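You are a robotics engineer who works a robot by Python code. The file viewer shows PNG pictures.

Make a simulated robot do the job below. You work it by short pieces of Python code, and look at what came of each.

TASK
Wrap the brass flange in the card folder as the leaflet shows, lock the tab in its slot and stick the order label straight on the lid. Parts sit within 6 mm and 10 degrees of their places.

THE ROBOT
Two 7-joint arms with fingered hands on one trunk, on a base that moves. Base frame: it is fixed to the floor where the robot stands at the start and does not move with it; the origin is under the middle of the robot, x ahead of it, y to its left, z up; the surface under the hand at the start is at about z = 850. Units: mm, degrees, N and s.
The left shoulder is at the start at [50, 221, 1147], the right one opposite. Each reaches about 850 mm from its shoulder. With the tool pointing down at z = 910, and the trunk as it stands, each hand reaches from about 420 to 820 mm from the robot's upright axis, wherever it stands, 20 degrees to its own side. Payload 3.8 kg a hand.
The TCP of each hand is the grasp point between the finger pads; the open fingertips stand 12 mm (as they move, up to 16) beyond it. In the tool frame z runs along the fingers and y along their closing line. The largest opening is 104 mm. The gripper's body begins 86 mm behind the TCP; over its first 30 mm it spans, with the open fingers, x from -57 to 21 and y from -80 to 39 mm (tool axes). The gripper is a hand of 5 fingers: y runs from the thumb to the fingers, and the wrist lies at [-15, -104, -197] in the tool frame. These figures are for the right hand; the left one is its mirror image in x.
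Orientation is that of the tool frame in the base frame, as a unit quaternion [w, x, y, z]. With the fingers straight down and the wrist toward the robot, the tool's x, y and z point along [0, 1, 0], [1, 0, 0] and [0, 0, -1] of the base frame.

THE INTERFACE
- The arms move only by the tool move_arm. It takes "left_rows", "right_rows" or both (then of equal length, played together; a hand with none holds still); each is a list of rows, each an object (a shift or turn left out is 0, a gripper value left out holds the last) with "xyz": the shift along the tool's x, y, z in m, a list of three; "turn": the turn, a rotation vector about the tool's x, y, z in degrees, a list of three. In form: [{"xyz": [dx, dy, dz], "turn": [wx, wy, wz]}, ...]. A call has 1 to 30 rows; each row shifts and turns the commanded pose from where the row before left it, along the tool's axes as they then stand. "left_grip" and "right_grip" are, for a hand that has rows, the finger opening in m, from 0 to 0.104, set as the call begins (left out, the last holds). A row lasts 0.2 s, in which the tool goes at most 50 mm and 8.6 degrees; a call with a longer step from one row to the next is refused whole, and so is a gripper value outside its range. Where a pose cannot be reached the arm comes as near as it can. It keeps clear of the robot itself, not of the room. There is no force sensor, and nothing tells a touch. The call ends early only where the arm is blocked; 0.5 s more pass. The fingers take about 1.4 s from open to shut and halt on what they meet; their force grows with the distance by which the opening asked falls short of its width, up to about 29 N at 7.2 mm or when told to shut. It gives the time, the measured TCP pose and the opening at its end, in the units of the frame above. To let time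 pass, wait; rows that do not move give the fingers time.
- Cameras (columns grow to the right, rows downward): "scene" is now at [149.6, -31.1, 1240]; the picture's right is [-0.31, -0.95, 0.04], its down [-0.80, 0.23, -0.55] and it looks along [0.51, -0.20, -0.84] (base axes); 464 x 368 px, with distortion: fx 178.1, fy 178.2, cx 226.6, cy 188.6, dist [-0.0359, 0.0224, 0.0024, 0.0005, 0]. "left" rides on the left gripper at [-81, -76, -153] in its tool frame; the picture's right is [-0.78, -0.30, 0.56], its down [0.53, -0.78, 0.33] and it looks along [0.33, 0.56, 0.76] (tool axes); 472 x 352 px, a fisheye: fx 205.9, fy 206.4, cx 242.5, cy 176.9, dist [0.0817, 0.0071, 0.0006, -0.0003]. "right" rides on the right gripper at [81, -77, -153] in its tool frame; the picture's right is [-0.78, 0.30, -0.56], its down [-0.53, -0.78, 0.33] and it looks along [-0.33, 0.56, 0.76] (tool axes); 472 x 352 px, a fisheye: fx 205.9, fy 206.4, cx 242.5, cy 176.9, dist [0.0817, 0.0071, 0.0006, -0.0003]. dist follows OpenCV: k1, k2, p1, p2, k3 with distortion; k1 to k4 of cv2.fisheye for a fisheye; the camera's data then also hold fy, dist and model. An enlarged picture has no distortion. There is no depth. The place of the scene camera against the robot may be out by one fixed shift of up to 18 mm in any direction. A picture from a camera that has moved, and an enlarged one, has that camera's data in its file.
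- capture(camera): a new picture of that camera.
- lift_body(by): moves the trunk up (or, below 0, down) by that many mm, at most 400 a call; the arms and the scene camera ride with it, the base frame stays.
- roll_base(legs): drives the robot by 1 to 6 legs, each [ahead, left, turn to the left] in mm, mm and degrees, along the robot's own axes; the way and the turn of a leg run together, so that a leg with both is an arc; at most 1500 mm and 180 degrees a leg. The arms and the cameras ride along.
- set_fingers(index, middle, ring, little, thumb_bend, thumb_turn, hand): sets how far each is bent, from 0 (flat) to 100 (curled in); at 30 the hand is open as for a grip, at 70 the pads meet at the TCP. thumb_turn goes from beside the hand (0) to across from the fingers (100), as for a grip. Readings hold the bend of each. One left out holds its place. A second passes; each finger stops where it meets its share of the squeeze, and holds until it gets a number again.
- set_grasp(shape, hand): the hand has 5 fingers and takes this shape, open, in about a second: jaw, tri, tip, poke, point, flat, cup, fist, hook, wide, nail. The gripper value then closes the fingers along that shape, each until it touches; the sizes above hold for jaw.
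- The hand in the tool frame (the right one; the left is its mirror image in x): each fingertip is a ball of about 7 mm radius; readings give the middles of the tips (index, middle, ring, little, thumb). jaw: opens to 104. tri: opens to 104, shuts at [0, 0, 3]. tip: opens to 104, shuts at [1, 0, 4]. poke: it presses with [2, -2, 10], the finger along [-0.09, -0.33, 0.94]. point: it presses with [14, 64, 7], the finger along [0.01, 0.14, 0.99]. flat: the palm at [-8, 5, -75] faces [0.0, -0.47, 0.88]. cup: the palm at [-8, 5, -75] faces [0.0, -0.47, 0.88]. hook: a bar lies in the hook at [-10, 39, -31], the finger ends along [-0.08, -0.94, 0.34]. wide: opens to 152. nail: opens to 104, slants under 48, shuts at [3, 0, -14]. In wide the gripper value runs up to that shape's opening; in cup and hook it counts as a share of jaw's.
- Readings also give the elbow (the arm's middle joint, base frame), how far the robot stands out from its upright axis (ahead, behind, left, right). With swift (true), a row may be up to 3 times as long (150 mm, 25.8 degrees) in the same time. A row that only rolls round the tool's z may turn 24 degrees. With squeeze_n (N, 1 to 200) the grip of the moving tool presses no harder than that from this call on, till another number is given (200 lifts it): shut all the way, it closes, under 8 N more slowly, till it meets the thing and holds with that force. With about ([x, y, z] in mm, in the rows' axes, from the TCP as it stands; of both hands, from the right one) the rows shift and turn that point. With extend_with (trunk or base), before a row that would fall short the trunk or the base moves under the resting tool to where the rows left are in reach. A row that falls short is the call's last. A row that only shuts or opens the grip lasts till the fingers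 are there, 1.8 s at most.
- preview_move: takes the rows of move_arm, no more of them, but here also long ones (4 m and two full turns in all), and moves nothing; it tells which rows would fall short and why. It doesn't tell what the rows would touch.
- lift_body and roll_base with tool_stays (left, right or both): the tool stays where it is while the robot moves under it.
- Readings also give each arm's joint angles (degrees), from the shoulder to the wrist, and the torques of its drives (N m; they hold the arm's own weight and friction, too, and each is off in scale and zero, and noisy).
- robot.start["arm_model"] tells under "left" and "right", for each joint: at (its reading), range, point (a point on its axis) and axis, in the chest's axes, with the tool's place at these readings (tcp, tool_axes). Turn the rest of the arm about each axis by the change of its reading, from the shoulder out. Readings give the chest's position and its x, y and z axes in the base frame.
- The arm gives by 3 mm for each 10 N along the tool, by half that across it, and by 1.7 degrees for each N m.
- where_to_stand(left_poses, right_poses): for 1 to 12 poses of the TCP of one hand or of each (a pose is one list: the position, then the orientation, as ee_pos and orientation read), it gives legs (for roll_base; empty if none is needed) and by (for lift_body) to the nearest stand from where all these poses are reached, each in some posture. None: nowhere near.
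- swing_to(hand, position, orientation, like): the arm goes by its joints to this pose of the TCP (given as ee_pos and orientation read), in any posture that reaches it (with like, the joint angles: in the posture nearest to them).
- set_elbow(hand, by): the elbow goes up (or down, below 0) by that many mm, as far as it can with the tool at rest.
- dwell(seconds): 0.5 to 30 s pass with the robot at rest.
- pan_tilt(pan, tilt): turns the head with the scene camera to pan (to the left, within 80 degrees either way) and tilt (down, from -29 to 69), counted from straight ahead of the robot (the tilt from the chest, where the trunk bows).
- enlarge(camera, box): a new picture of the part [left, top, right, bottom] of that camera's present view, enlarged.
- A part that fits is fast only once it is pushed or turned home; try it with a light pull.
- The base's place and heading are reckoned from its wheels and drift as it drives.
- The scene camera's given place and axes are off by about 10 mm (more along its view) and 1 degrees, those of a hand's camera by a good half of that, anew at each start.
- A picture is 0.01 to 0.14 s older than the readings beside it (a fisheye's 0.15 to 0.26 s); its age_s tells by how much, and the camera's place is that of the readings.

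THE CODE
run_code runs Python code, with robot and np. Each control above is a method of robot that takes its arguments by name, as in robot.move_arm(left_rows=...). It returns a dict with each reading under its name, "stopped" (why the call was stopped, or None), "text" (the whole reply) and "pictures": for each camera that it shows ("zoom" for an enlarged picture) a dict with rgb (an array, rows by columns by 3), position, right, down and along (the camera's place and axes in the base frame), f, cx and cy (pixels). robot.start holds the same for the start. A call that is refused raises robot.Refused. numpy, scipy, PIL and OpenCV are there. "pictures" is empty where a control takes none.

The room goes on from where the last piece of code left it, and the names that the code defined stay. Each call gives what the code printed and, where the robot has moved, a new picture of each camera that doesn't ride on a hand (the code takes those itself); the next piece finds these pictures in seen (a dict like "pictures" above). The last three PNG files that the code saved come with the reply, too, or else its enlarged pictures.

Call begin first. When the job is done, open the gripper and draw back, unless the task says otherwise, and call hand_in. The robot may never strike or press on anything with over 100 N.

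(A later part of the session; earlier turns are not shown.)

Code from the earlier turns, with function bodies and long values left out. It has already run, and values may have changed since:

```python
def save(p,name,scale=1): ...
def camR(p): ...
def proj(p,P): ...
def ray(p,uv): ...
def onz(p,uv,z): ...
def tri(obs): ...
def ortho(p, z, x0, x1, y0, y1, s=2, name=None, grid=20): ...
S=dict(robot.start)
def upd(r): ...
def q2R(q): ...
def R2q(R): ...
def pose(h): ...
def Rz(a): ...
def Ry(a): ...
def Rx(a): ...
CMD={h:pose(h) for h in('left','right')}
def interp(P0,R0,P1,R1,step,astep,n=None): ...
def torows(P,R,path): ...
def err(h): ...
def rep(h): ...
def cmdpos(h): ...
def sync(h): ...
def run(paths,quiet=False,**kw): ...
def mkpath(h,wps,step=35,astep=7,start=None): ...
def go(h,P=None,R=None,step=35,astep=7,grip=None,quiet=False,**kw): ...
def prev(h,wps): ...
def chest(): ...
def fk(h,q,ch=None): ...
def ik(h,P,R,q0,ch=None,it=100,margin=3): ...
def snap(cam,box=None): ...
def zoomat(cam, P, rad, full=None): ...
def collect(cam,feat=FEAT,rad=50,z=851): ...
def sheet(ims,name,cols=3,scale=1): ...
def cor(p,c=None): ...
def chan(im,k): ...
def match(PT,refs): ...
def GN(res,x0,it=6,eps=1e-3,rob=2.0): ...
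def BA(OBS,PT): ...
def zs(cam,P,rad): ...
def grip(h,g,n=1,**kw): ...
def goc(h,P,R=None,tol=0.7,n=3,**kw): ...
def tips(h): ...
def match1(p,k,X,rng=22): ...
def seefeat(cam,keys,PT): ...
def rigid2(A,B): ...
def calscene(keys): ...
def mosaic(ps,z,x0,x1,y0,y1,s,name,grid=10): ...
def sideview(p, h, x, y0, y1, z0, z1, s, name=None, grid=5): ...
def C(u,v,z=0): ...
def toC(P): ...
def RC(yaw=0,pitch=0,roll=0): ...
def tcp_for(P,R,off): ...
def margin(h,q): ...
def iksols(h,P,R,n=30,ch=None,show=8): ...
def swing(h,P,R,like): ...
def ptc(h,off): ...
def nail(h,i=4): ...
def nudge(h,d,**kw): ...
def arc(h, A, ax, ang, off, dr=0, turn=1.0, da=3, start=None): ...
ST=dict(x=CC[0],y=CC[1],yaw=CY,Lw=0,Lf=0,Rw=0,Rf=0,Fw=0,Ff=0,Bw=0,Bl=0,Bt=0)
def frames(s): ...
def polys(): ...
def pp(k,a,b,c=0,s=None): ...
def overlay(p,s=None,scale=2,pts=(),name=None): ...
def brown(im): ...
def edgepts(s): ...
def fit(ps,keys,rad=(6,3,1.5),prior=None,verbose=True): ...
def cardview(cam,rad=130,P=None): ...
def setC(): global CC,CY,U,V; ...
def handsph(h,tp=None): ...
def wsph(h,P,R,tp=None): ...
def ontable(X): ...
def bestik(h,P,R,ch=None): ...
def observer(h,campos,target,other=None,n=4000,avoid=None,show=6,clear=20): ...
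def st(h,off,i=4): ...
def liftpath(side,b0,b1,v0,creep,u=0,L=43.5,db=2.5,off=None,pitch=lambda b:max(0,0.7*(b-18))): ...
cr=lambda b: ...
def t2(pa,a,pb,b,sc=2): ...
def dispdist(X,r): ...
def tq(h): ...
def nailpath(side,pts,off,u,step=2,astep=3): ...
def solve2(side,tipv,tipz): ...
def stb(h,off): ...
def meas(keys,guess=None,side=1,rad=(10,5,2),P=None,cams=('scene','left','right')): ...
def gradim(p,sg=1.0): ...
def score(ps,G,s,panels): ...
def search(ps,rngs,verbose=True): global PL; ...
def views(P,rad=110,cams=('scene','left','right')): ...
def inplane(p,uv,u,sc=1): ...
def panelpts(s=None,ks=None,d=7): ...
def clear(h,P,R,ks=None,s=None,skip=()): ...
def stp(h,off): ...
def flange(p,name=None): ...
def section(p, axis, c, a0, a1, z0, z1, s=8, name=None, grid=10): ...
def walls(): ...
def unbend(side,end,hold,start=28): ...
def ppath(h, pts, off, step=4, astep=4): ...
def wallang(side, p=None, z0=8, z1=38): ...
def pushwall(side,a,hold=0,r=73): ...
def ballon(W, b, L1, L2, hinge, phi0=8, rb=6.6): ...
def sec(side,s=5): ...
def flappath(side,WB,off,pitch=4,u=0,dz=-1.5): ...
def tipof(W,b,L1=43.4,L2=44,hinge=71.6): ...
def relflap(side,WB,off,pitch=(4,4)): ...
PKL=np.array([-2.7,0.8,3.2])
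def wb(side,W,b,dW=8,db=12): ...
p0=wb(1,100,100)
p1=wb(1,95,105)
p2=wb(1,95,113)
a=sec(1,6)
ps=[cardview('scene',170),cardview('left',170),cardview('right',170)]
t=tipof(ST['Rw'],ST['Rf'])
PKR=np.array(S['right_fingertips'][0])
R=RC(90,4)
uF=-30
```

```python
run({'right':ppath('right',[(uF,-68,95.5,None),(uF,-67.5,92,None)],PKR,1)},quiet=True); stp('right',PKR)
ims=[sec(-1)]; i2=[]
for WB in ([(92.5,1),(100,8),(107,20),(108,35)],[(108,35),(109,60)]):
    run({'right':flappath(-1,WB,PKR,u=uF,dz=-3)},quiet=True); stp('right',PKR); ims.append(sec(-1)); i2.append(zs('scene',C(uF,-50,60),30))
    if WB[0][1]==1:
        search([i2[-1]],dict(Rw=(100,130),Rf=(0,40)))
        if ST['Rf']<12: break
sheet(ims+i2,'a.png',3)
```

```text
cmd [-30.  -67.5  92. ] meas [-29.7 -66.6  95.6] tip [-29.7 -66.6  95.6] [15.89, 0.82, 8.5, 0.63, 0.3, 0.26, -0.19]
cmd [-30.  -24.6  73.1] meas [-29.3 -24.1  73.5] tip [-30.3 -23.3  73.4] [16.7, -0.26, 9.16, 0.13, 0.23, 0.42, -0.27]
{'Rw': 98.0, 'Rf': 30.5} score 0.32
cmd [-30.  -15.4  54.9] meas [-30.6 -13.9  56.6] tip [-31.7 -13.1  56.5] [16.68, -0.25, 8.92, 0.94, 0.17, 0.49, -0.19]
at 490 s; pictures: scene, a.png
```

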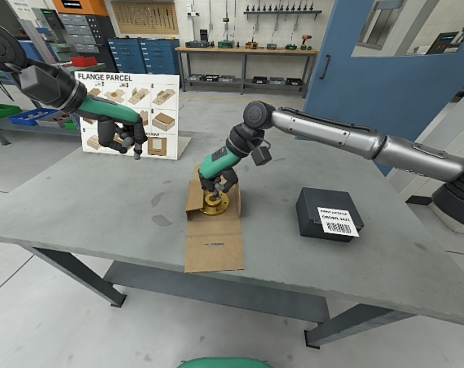

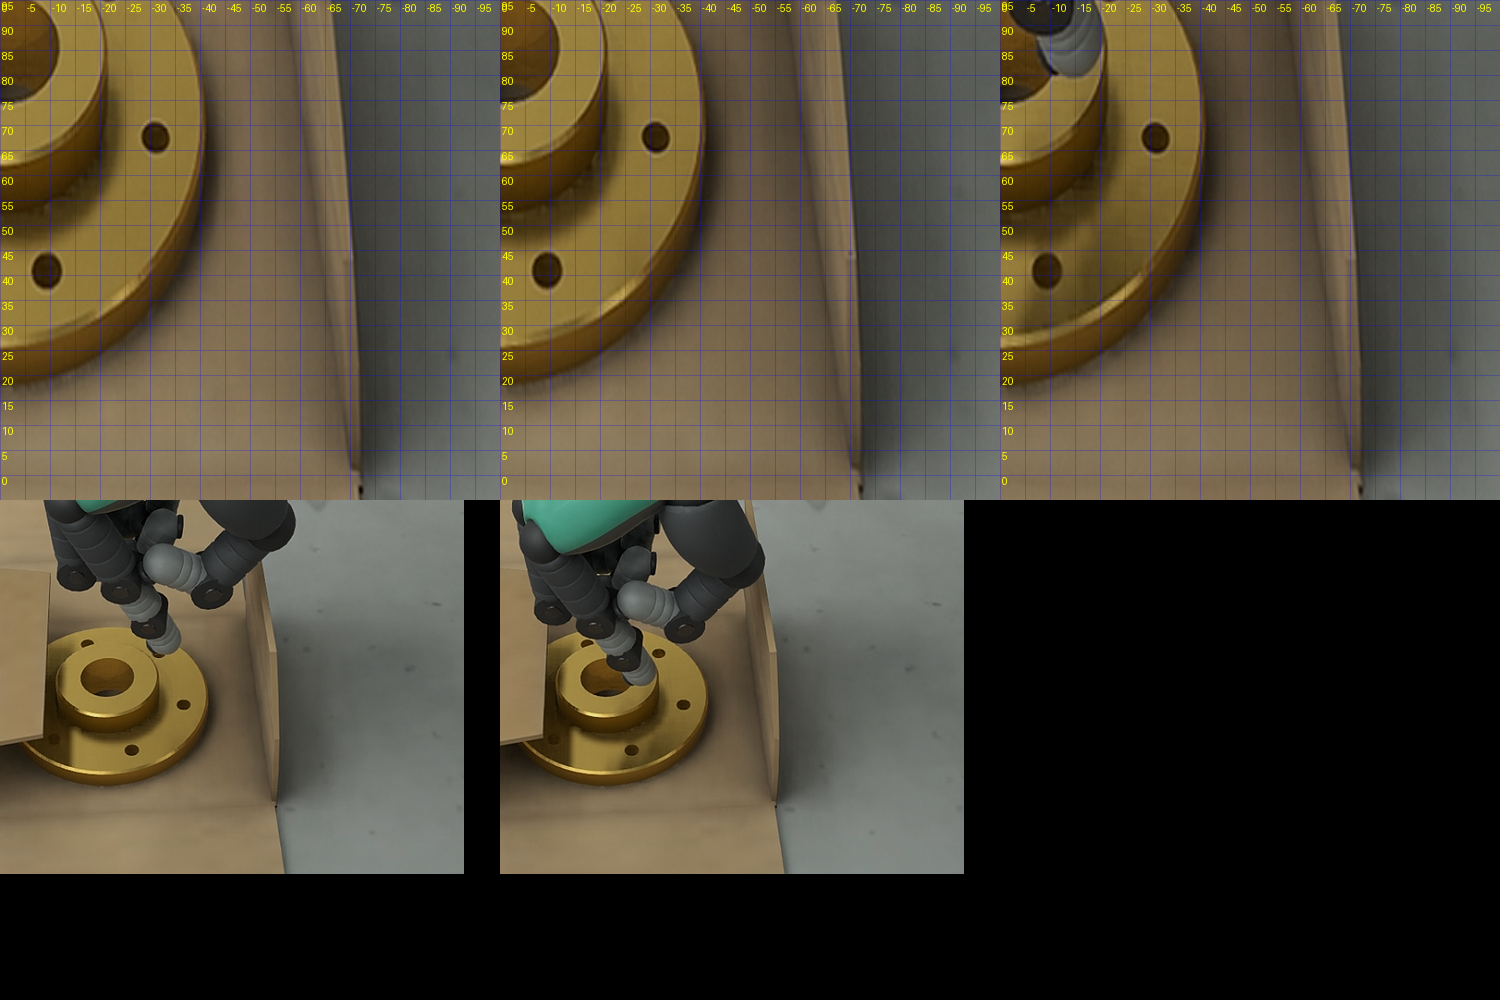

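```python
run({'right':ppath('right',[(uF,-20,115,None),(uF,-71,115,None),(uF,-71,101,None)],PKR,8)},quiet=True)
goc('right',tcp_for(C(uF,-71,99),R,PKR),R,step=3); stp('right',PKR)
c=toC(CMD['right'][0]+R@PKR); t0=tq('right')[0]
for i in range(6):
    nudge('right',[0,0,-2]); stp('right',PKR)
    if t0-tq('right')[0]>2.8: break
ims=[zs('scene',C(uF,-60,75),30)]
run({'right':relflap(-1,[(92.5,1),(101,6),(106,14)],PKR)},quiet=True); nudge('right',[0,0,-1.5]); stp('right',PKR); ims.append(zs('scene',C(uF,-60,75),30))
sheet(ims+[sec(-1)],'a.png',3,1.3)
```

```text
right at [ 362.7 -331.   952.7] off [-0.4  0.6 -0. ] cmd [ 363.4 -333.3  950.2] rot [ 0.1 -0.2 -0.1]
cmd [-29.8 -72.7  96.4] meas [-30.3 -70.4  99. ] tip [-31.4 -69.6  98.9] [15.98, 0.51, 9.11, 0.37, 0.31, 0.44, -0.2]
cmd [-29.8 -72.7  94.4] meas [-29.6 -71.5  97.1] tip [-30.7 -70.7  97. ] [16.39, -0.27, 9.17, 0.15, 0.28, 0.43, -0.22]
cmd [-29.8 -72.7  92.4] meas [-29.9 -72.7  95. ] tip [-31.  -71.9  94.9] [16.22, 0.5, 8.93, 0.33, 0.26, 0.49, -0.23]
cmd [-29.8 -72.7  90.4] meas [-29.7 -72.6  92.1] tip [-30.8 -71.8  92. ] [15.99, -0.27, 8.87, 0.24, 0.28, 0.45, -0.22]
cmd [-29.8 -72.7  88.4] meas [-29.2 -72.5  90.2] tip [-30.3 -71.7  90.1] [15.91, -0.35, 8.95, 0.33, 0.21, 0.5, -0.23]
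cmd [-29.8 -72.7  86.4] meas [-30.2 -72.   87.8] tip [-31.2 -71.2  87.7] [16.29, 0.63, 8.98, 0.71, 0.29, 0.44, -0.29]
cmd [-29.8 -72.7  84.4] meas [-30.3 -72.9  86. ] tip [-31.4 -72.1  85.9] [17.07, -0.14, 9.29, 0.14, 0.3, 0.32, -0.17]
cmd [-29.8 -43.4  75.5] meas [-28.8 -43.   77.5] tip [-29.3 -43.   78. ] [16.45, -0.47, 8.94, 0.46, 0.27, 0.49, -0.21]
at 503 s; pictures: scene, a.png
```

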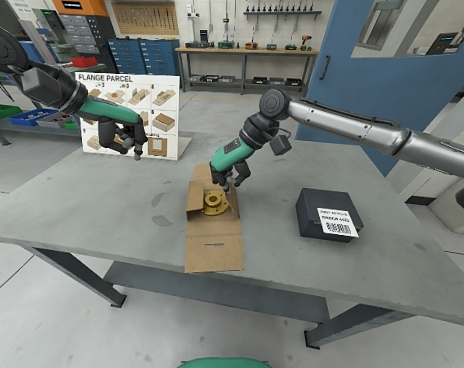

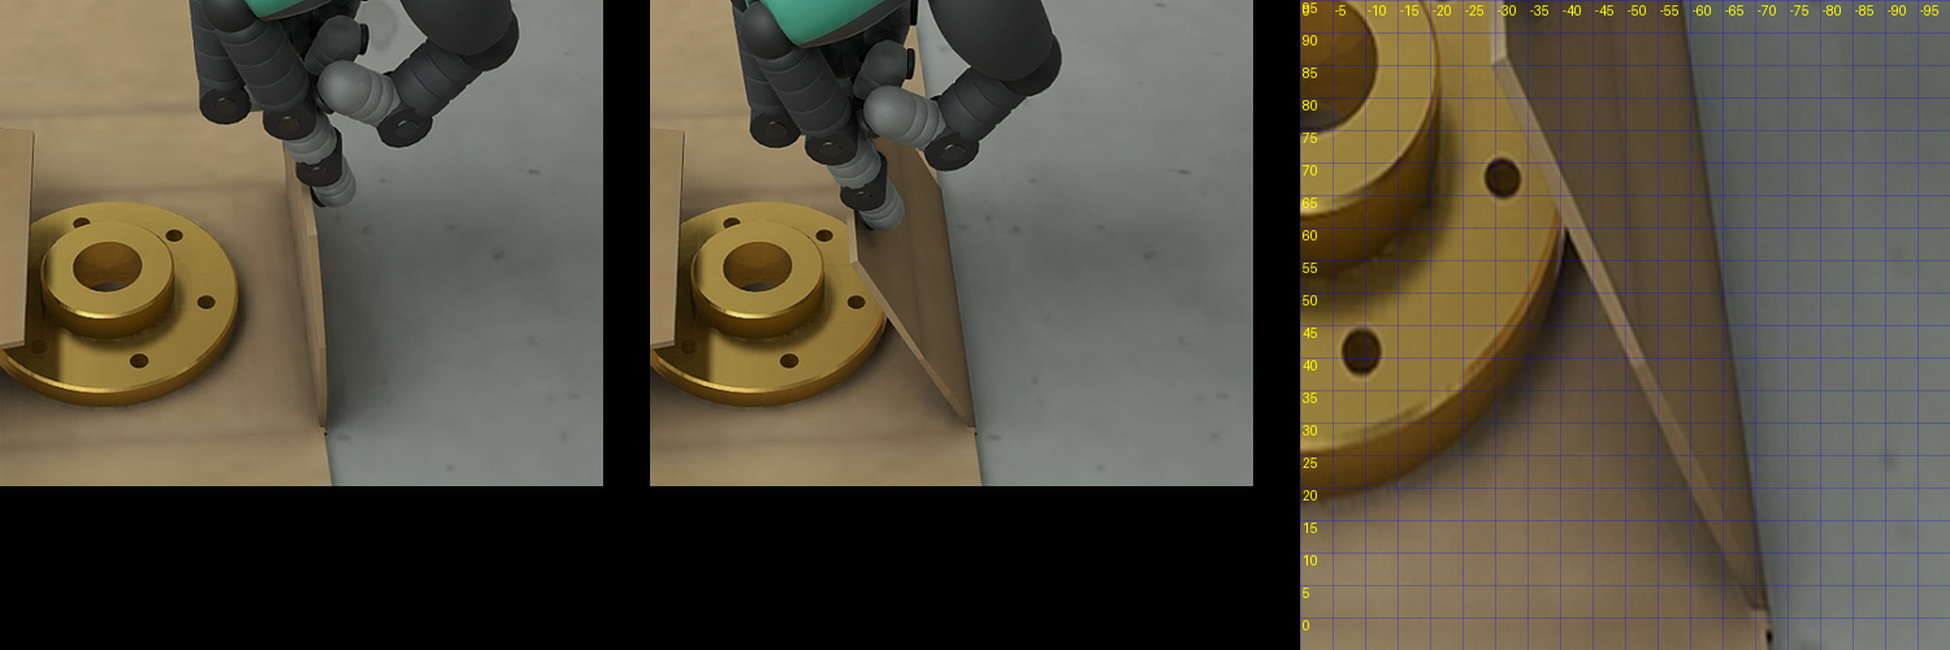

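```python
run({'right':ppath('right',[(uF,-65,84,None),(uF,-90,88,None),(uF,-90,150,None)],PKR,6)},quiet=True)
upd(robot.set_grasp(shape='tip',hand='right')); grip('right',24); upd(robot.dwell(seconds=0.5)); print(S['right_fingertips'],S['right_bend'])
ST['Rw']=wallang(-1)[0]; print(ST['Rw']); ST['Rf']=2
O=np.array([0.5,0,3.5])
def onflap(W,b,d,L1=43.4,hinge=71.6): return tipof(W,b,L1,d,hinge)
t=onflap(ST['Rw'],2,35); R=RC(90,0)
run({'right':ppath('right',[(-10,-t[0],125,R),(-10,-t[0],t[1],R)],O,8)},quiet=True); goc('right',tcp_for(C(-10,-t[0],t[1]),R,O))
sheet([zs('scene',C(uF,-60,75),30),sec(-1)],'a.png',2,1.4)
```

```text
[[0.0, 18.8, 3.4], [-9.2, -3.5, -46.9], [-25.1, -7.2, -56.3], [-35.8, -8.5, -61.8], [0.2, -19.7, 3.3]] [60.0, 93.0, 95.0, 96.0, 61.0, 100.0]
91.5
right at [ 383.  -327.6  933.2] off [ 1.  -0.4 -0.1] cmd [ 381.9 -328.3  932.5] rot [ 0.1  0.  -0. ]
at 515 s; pictures: scene, a.png
```

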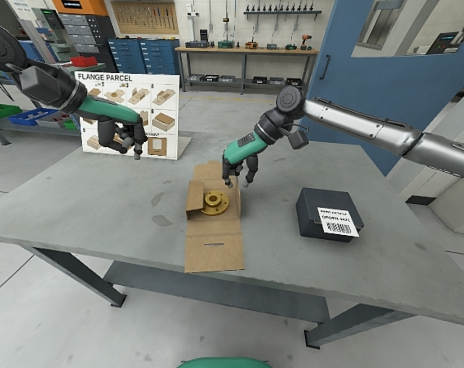

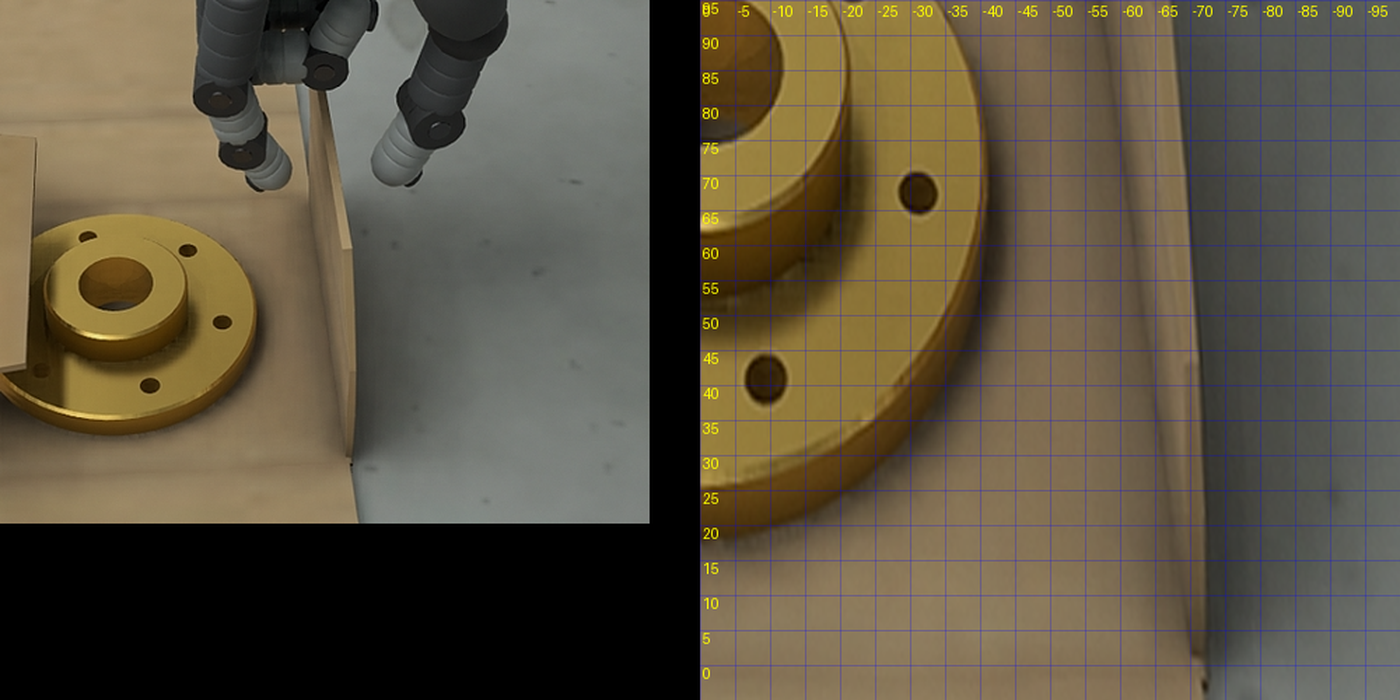

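```python
grip('right',0); print(S['right_fingertips'],S['right_finger_gap'])
def pinchpath(side,WBP,d,u,dz=0):
    h='left' if side>0 else 'right'; pts=[]
    for a,b in zip(WBP[:-1],WBP[1:]):
        for f in (.25,.5,.75,1):
            W,bb,pt,z=np.array(a)+(np.array(b)-np.array(a))*f; t=onflap(W,bb,d); pts.append((u,side*t[0],t[1]+z,RC(-90*side,pt)))
    return ppath(h,pts,O,2.5,3)
ims=[];i2=[]
for seg in ([(91.5,2,0,0),(101,8,18,-1.5),(106,22,32,-3)],[(106,22,32,-3),(107,52,42,-3)]):
    run({'right':pinchpath(-1,seg,35,-10)},quiet=True); stp('right',O); ims.append(sec(-1)); i2.append(zs('scene',C(uF,-40,60),30))
sheet(ims+i2,'a.png',2,1.3)
```

```text
[[2.1, 6.1, 5.0], [-9.6, -3.6, -57.4], [-24.8, -6.6, -64.2], [-37.9, -6.9, -69.2], [-0.6, -5.6, 3.0]] 0.3
cmd [-10.  -38.1  67.3] meas [ -9.1 -36.2  68.2] tip [-10.6 -32.9  64.8] [15.97, 0.49, 7.27, -0.15, 0.13, -0.35, -0.15]
cmd [-10.  -26.2  52. ] meas [-10.  -22.3  55.3] tip [-11.6 -19.7  51.3] [15.34, 1.97, 4.62, -1.97, -0.56, -0.67, -0.31]
at 524 s; pictures: scene, a.png
```

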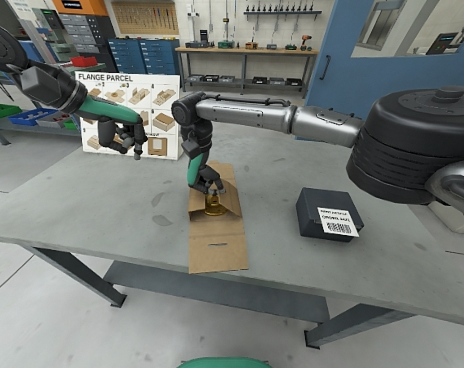

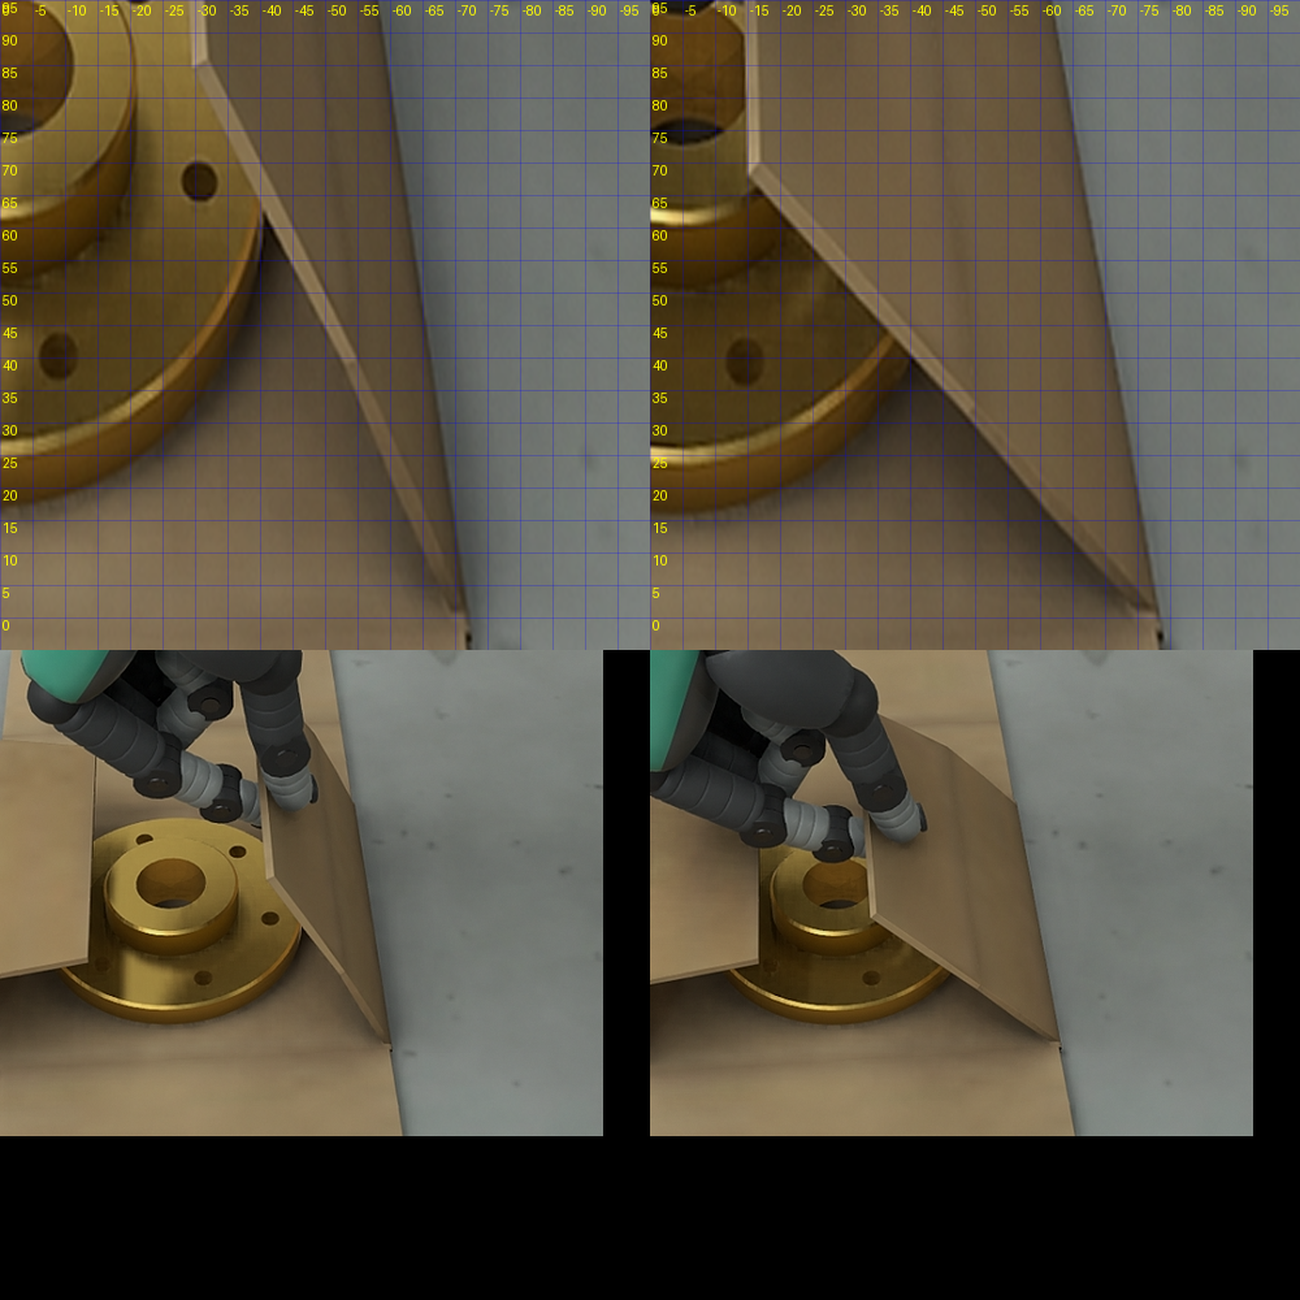

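```python
ST['y']-=6.5; setC()
def chordpts(side,u,a0,a1,r0,r1,R=None,n=6): return [(u,side*(71.6+(r0+(r1-r0)*f)*np.cos(np.radians(a0+(a1-a0)*f))),1+(r0+(r1-r0)*f)*np.sin(np.radians(a0+(a1-a0)*f)),R) for f in np.arange(1,n+1)/n]
ims=[];i2=[]
run({'right':ppath('right',chordpts(-1,-10,135,120,73,77)+chordpts(-1,-10,120,103,77,76),O,3)},quiet=True); stp('right',O); ims.append(sec(-1)); i2.append(zs('scene',C(uF,-50,60),30))
run({'right':ppath('right',chordpts(-1,-10,103,106,76,70),O,1.5)},quiet=True); stp('right',O); ims.append(sec(-1)); i2.append(zs('scene',C(uF,-50,60),30))
sheet(ims+i2,'a.png',2,1.3)
```

```text
cmd [-10.  -54.5  75.1] meas [ -8.2 -52.9  74.6] tip [-10.3 -49.3  72.2] [19.58, 0.53, 8.36, -1.75, -0.46, -0.72, -0.31]
cmd [-10.  -52.3  68.3] meas [ -8.4 -49.6  72.5] tip [-10.2 -46.3  70.5] [14.37, 0.35, 5.83, -0.75, -0.04, -0.59, -0.15]
at 530 s; pictures: scene, a.png
```

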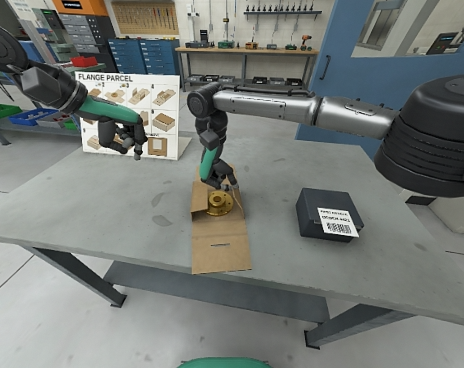

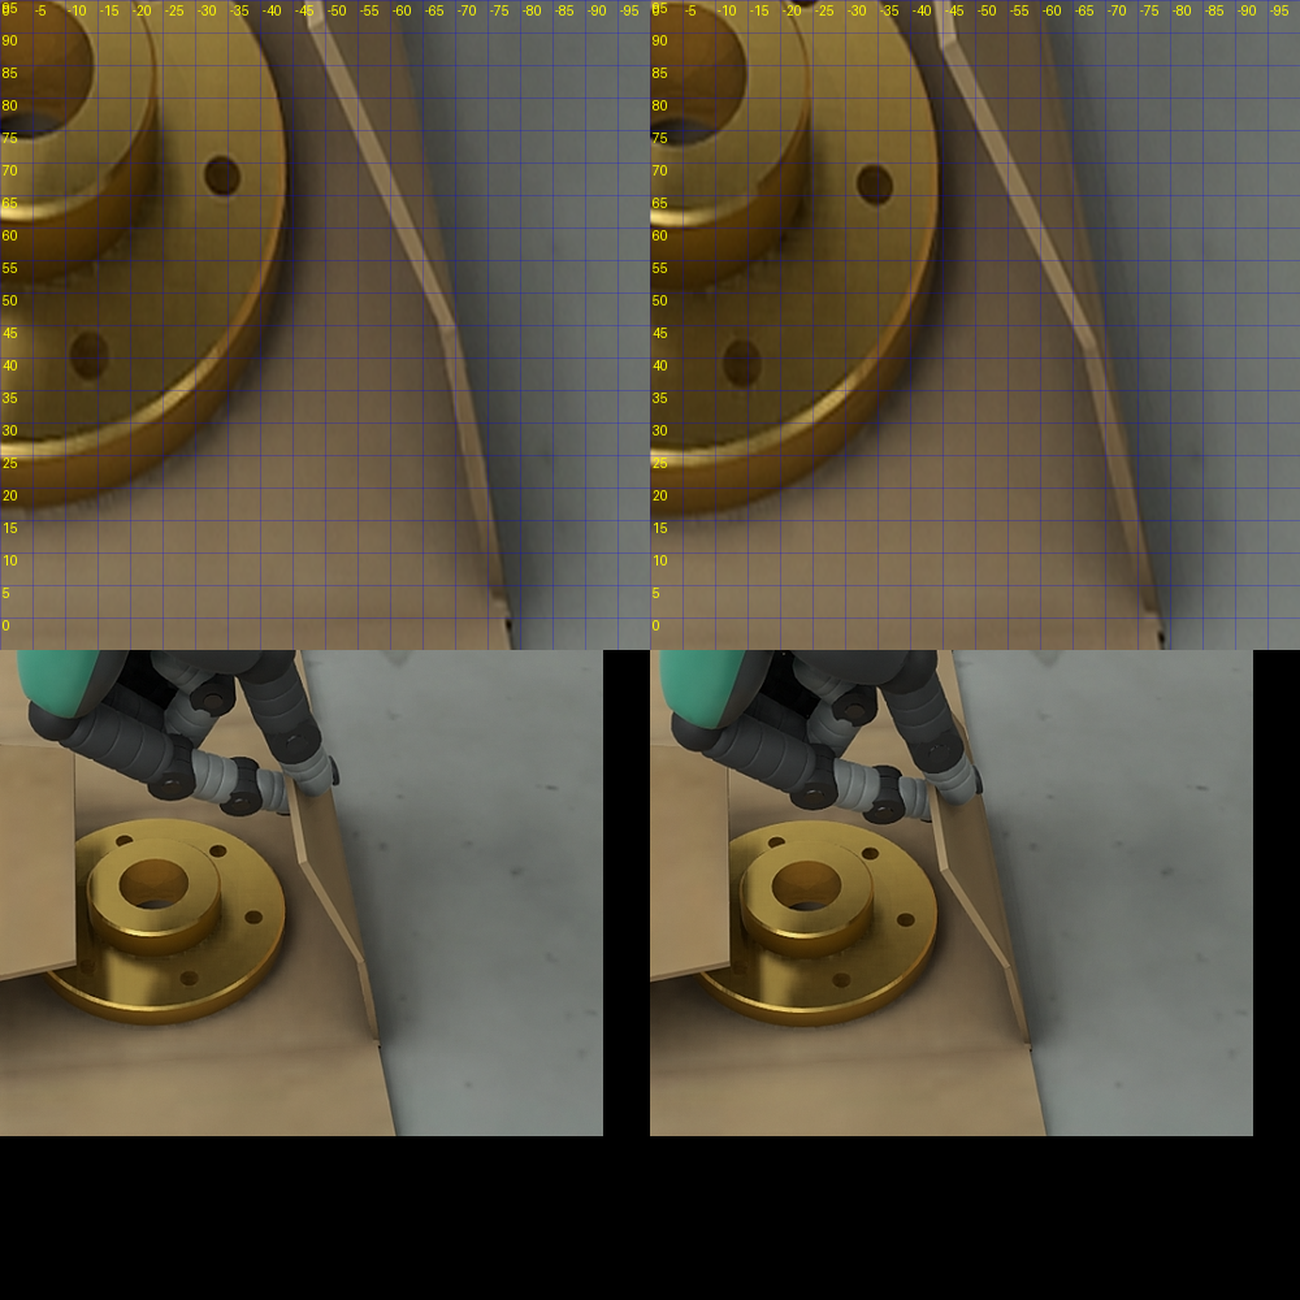

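```python
ST['y']-=6; setC(); ims=[];i2=[]
for v_,z_ in ((-43,63),(-38,57)):
    run({'right':ppath('right',[(-10,v_,z_,None)],O,1.2)},quiet=True); stp('right',O); ims.append(sec(-1)); i2.append(zs('scene',C(uF,-50,60),30))
    if tq('right')[0]<6: break
sheet(ims+i2,'a.png',len(ims),1.3)
```

```text
cmd [-10. -43.  63.] meas [ -9.8 -39.   67.7] tip [-11.6 -35.7  65.7] [13.44, 2.43, 4.37, -0.85, -0.17, -0.61, -0.15]
cmd [-10. -38.  57.] meas [ -9.9 -31.1  62.3] tip [-11.7 -27.8  60.3] [11.46, 3.26, 2.49, -2.18, -0.77, -0.74, -0.34]
at 534 s; pictures: scene, a.png
```

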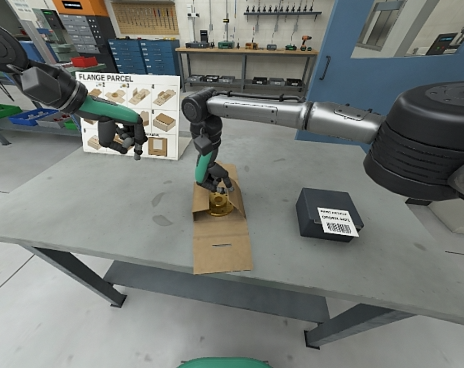

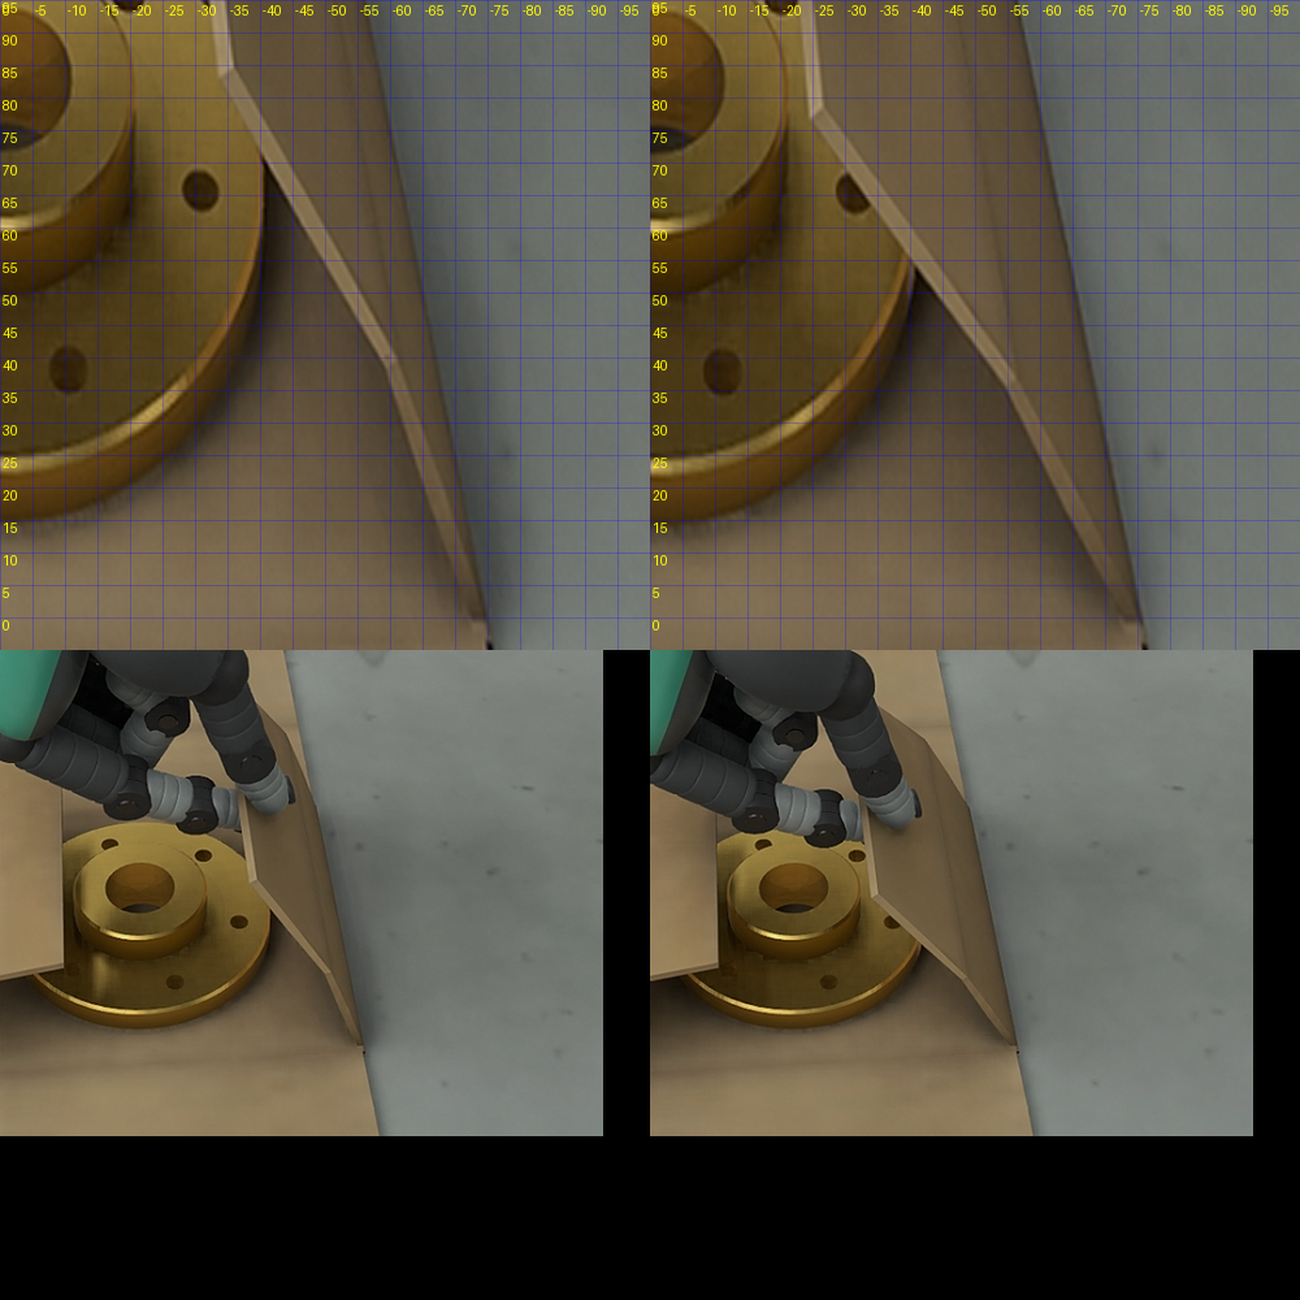

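```python
ST['y']-=2.3; ST['x']-=1.5; setC(); ims=[];i2=[]
for v_,z_,pt in ((-48,63,46),(-56,64,50)):
    run({'right':ppath('right',[(-8.5,v_,z_,RC(90,pt))],O,1.2)},quiet=True); stp('right',O); ims.append(sec(-1)); i2.append(zs('scene',C(uF,-50,60),30))
    if tq('right')[0]<6: break
sheet(ims+i2,'a.png',len(ims),1.3)
```

```text
cmd [ -8.5 -48.   63. ] meas [ -9.  -45.4  67.6] tip [-10.8 -42.2  65.3] [14.98, 1.91, 4.64, -1.98, -0.71, -0.26, -0.32]
cmd [ -8.5 -56.   64. ] meas [ -8.3 -53.6  66. ] tip [-10.1 -50.6  63.6] [15.62, 1.96, 5.28, -1.95, -0.51, -0.5, -0.32]
at 538 s; pictures: scene, a.png
```

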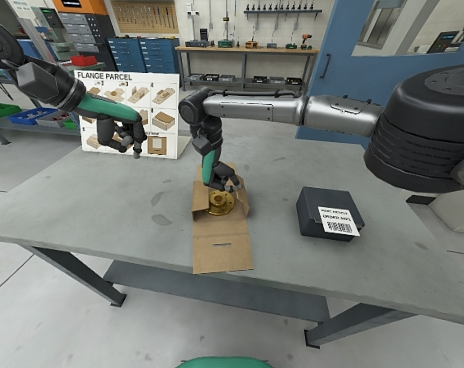

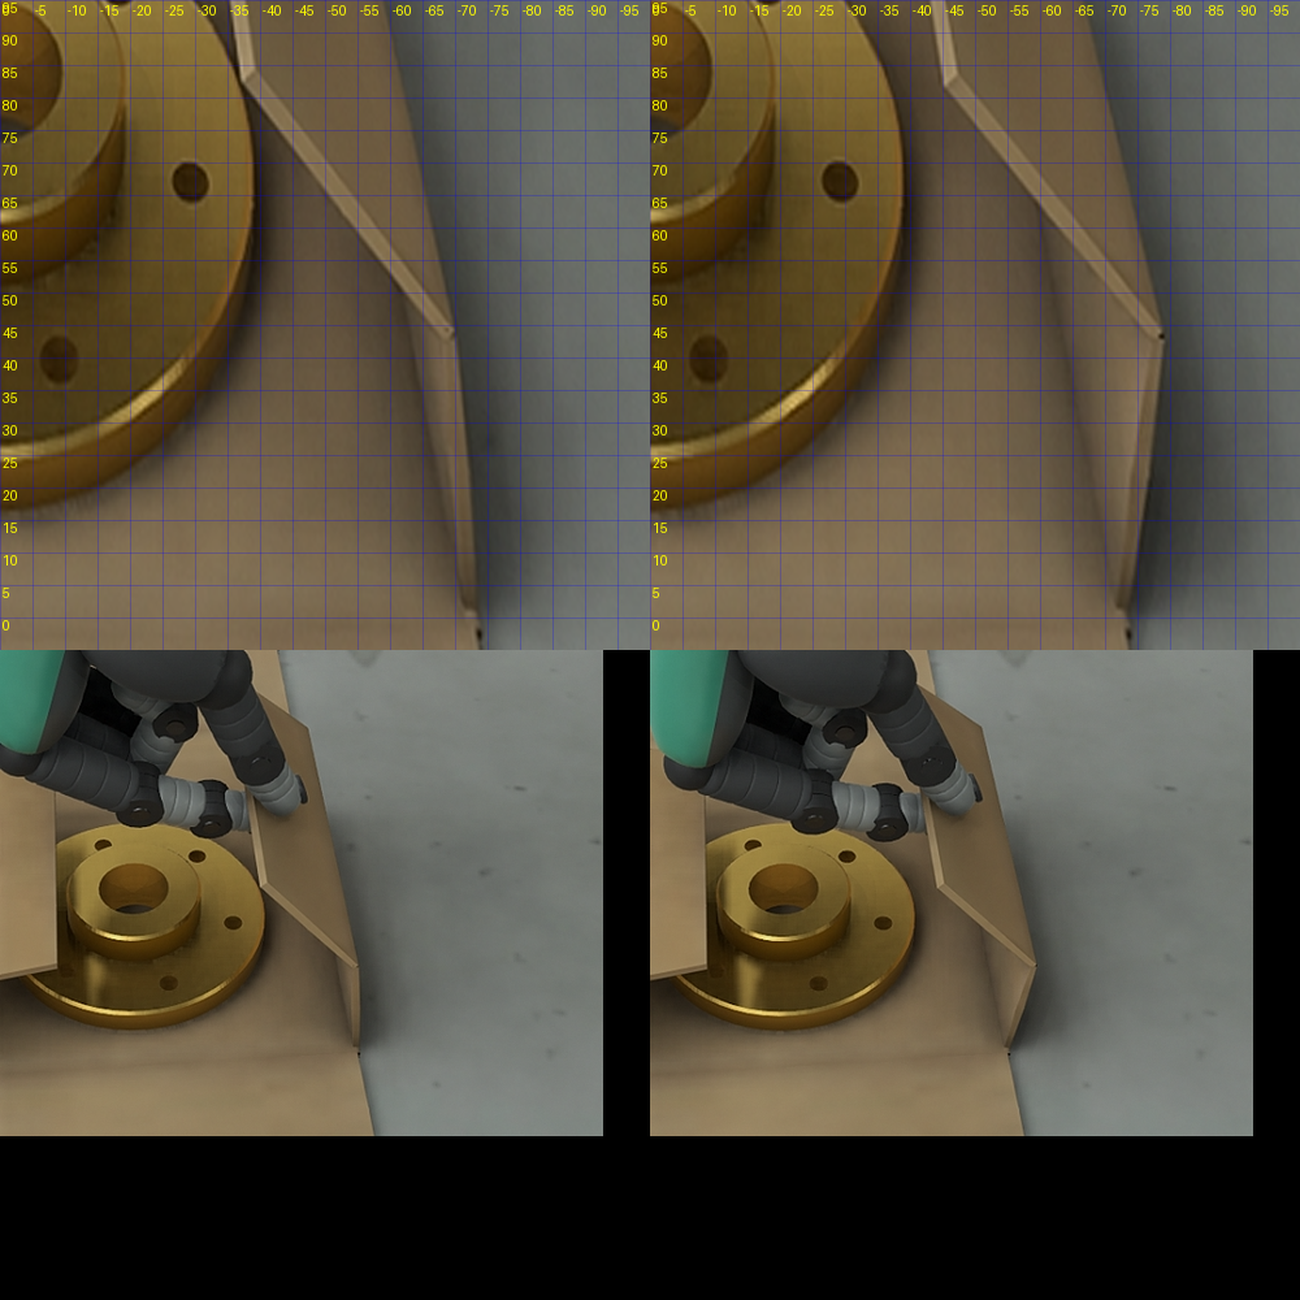

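```python
run({'right':ppath('right',[(-8.5,-49,69,RC(90,40))],O,1.5)},quiet=True)
grip('right',22)
run({'right':ppath('right',[(-8.5,-30,97,RC(90,35)),(-8.5,-50,140,RC(90,4))],O,8)},quiet=True)
upd(robot.set_grasp(shape='poke',hand='right')); upd(robot.dwell(seconds=1.5)); PKR=np.array(S['right_fingertips'][0]); print(PKR)
ST['Rw']=92; ST['Rf']=35
ps=[cardview('scene',170),cardview('left',170),cardview('right',170)]; fit(ps,['x','y','yaw'],rad=(4,2,1.5)); setC()
search(views(C(0,-60,50)),dict(Rw=(80,102),Rf=(20,50))); print(wallang(-1))
sheet([sec(-1,6),overlay(ps[0],scale=1.6)],'a.png',2)
```

```text
[ 2.7 -0.2  3.8]
{'x': (384.3, 0.1), 'y': (-273.2, 0.0), 'yaw': (4.9, 0.0)} n 368 med 0.46
{'Rw': 94.0, 'Rf': 30.0} score 0.65
(np.float64(94.5), np.float64(-0.25))
at 547 s; pictures: scene, a.png
```

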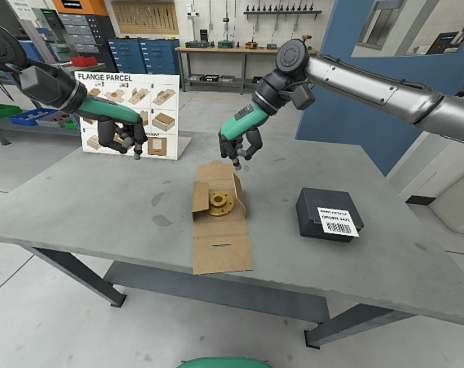

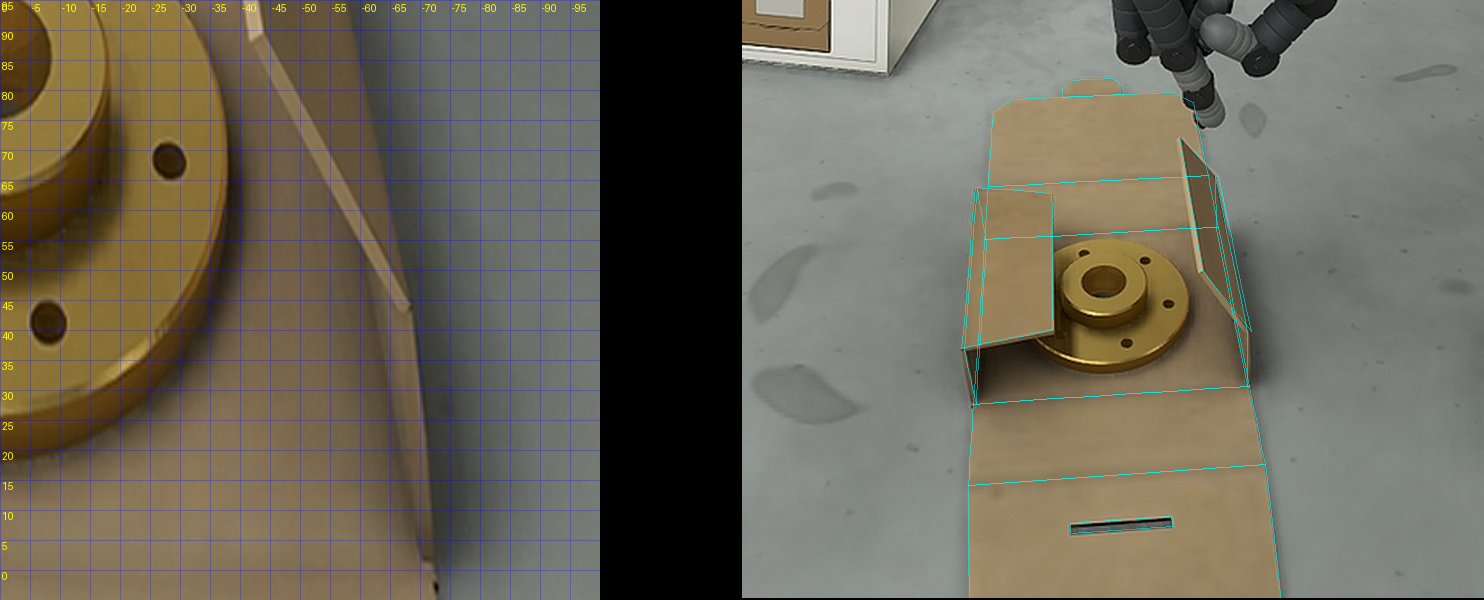

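```python
t=tipof(ST['Rw'],ST['Rf']); print(t); R=RC(90,-8); PKR=np.array([2.3,0.3,3.4])
run({'right':ppath('right',[(uF,-t[0]-1,t[1]+30,R),(uF,-t[0]-1,t[1]+13,R)],PKR,8,8)},quiet=True)
goc('right',tcp_for(C(uF,-t[0]-1,t[1]+10),R,PKR),R,step=3); stp('right',PKR); ims=[zs('scene',C(uF,-50,65),30)]
nudge('right',[0,0,-6],step=2); stp('right',PKR); ims.append(zs('scene',C(uF,-50,65),30))
run({'right':relflap(-1,[(96,33),(103,42),(106,58)],PKR,(-8,-4))},quiet=True); stp('right',PKR); ims.append(zs('scene',C(uF,-50,65),30))
sheet(ims+[sec(-1)],'a.png',2,1.3)
```

```text
[44.  80.8]
right at [ 360.2 -321.4  943.8] off [-0.3 -0.3 -0.8] cmd [ 361.5 -321.2  943.5] rot [ 0.   0.2 -0. ]
cmd [-29.  -45.1  89.6] meas [-30.4 -45.2  90. ] tip [-30.8 -45.6  89.5] [16.84, 0.02, 9.54, 0.87, 0.54, 0.35, -0.2]
cmd [-29.  -45.1  83.6] meas [-30.3 -44.8  87.1] tip [-29.8 -44.3  87.4] [15.03, 1.62, 7.6, 0.91, 0.17, 0.16, -0.23]
cmd [-29.  -23.1  60.1] meas [-29.  -20.6  62.7] tip [-28.4 -19.4  61.6] [15.17, 2.01, 7.62, -0.15, -0.44, 0.11, -0.31]
at 556 s; pictures: scene, a.png
```

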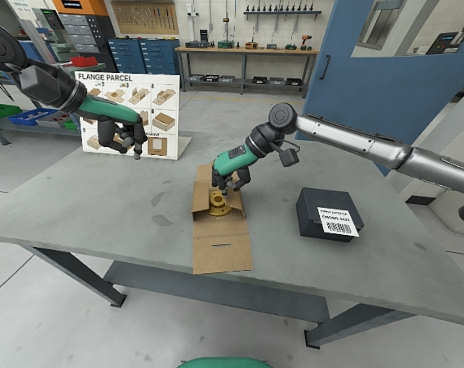

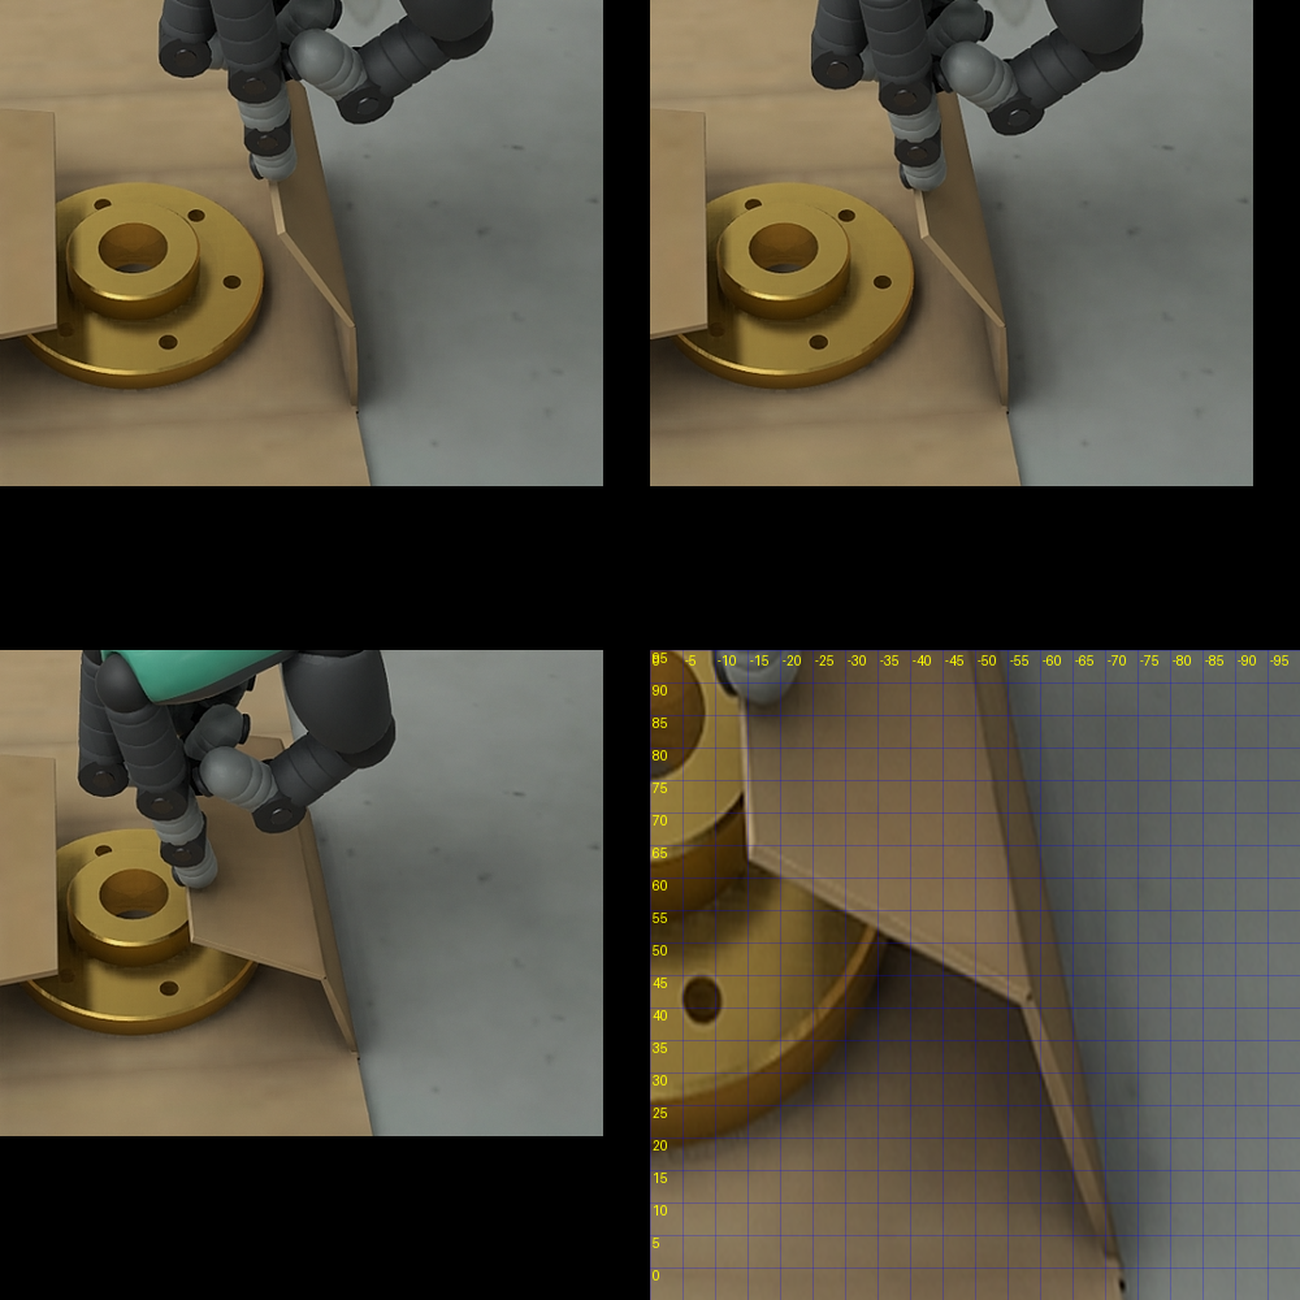

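```python
ims=[];i2=[]
for pts in ([(-25,49,-2),(-29.5,40,2)],[(-35,33,6)]):
    run({'right':ppath('right',[(-29,v_,z_,RC(90,pt)) for v_,z_,pt in pts],PKR,2)},quiet=True); stp('right',PKR); ims.append(sec(-1)); i2.append(zs('scene',C(uF,-50,40),30))
sheet(ims+i2,'a.png',2,1.3)
```

```text
cmd [-29.  -29.5  40. ] meas [-27.8 -28.5  42.7] tip [-27.  -29.1  43. ] [15.57, 0.88, 7.82, 0.64, 0.08, -0.16, -0.21]
cmd [-29. -35.  33.] meas [-29.4 -32.9  34.5] tip [-29.4 -28.1  33.3] [15.78, 1.08, 8.35, 0.33, -0.11, 0.07, -0.28]
at 560 s; pictures: scene, a.png
```

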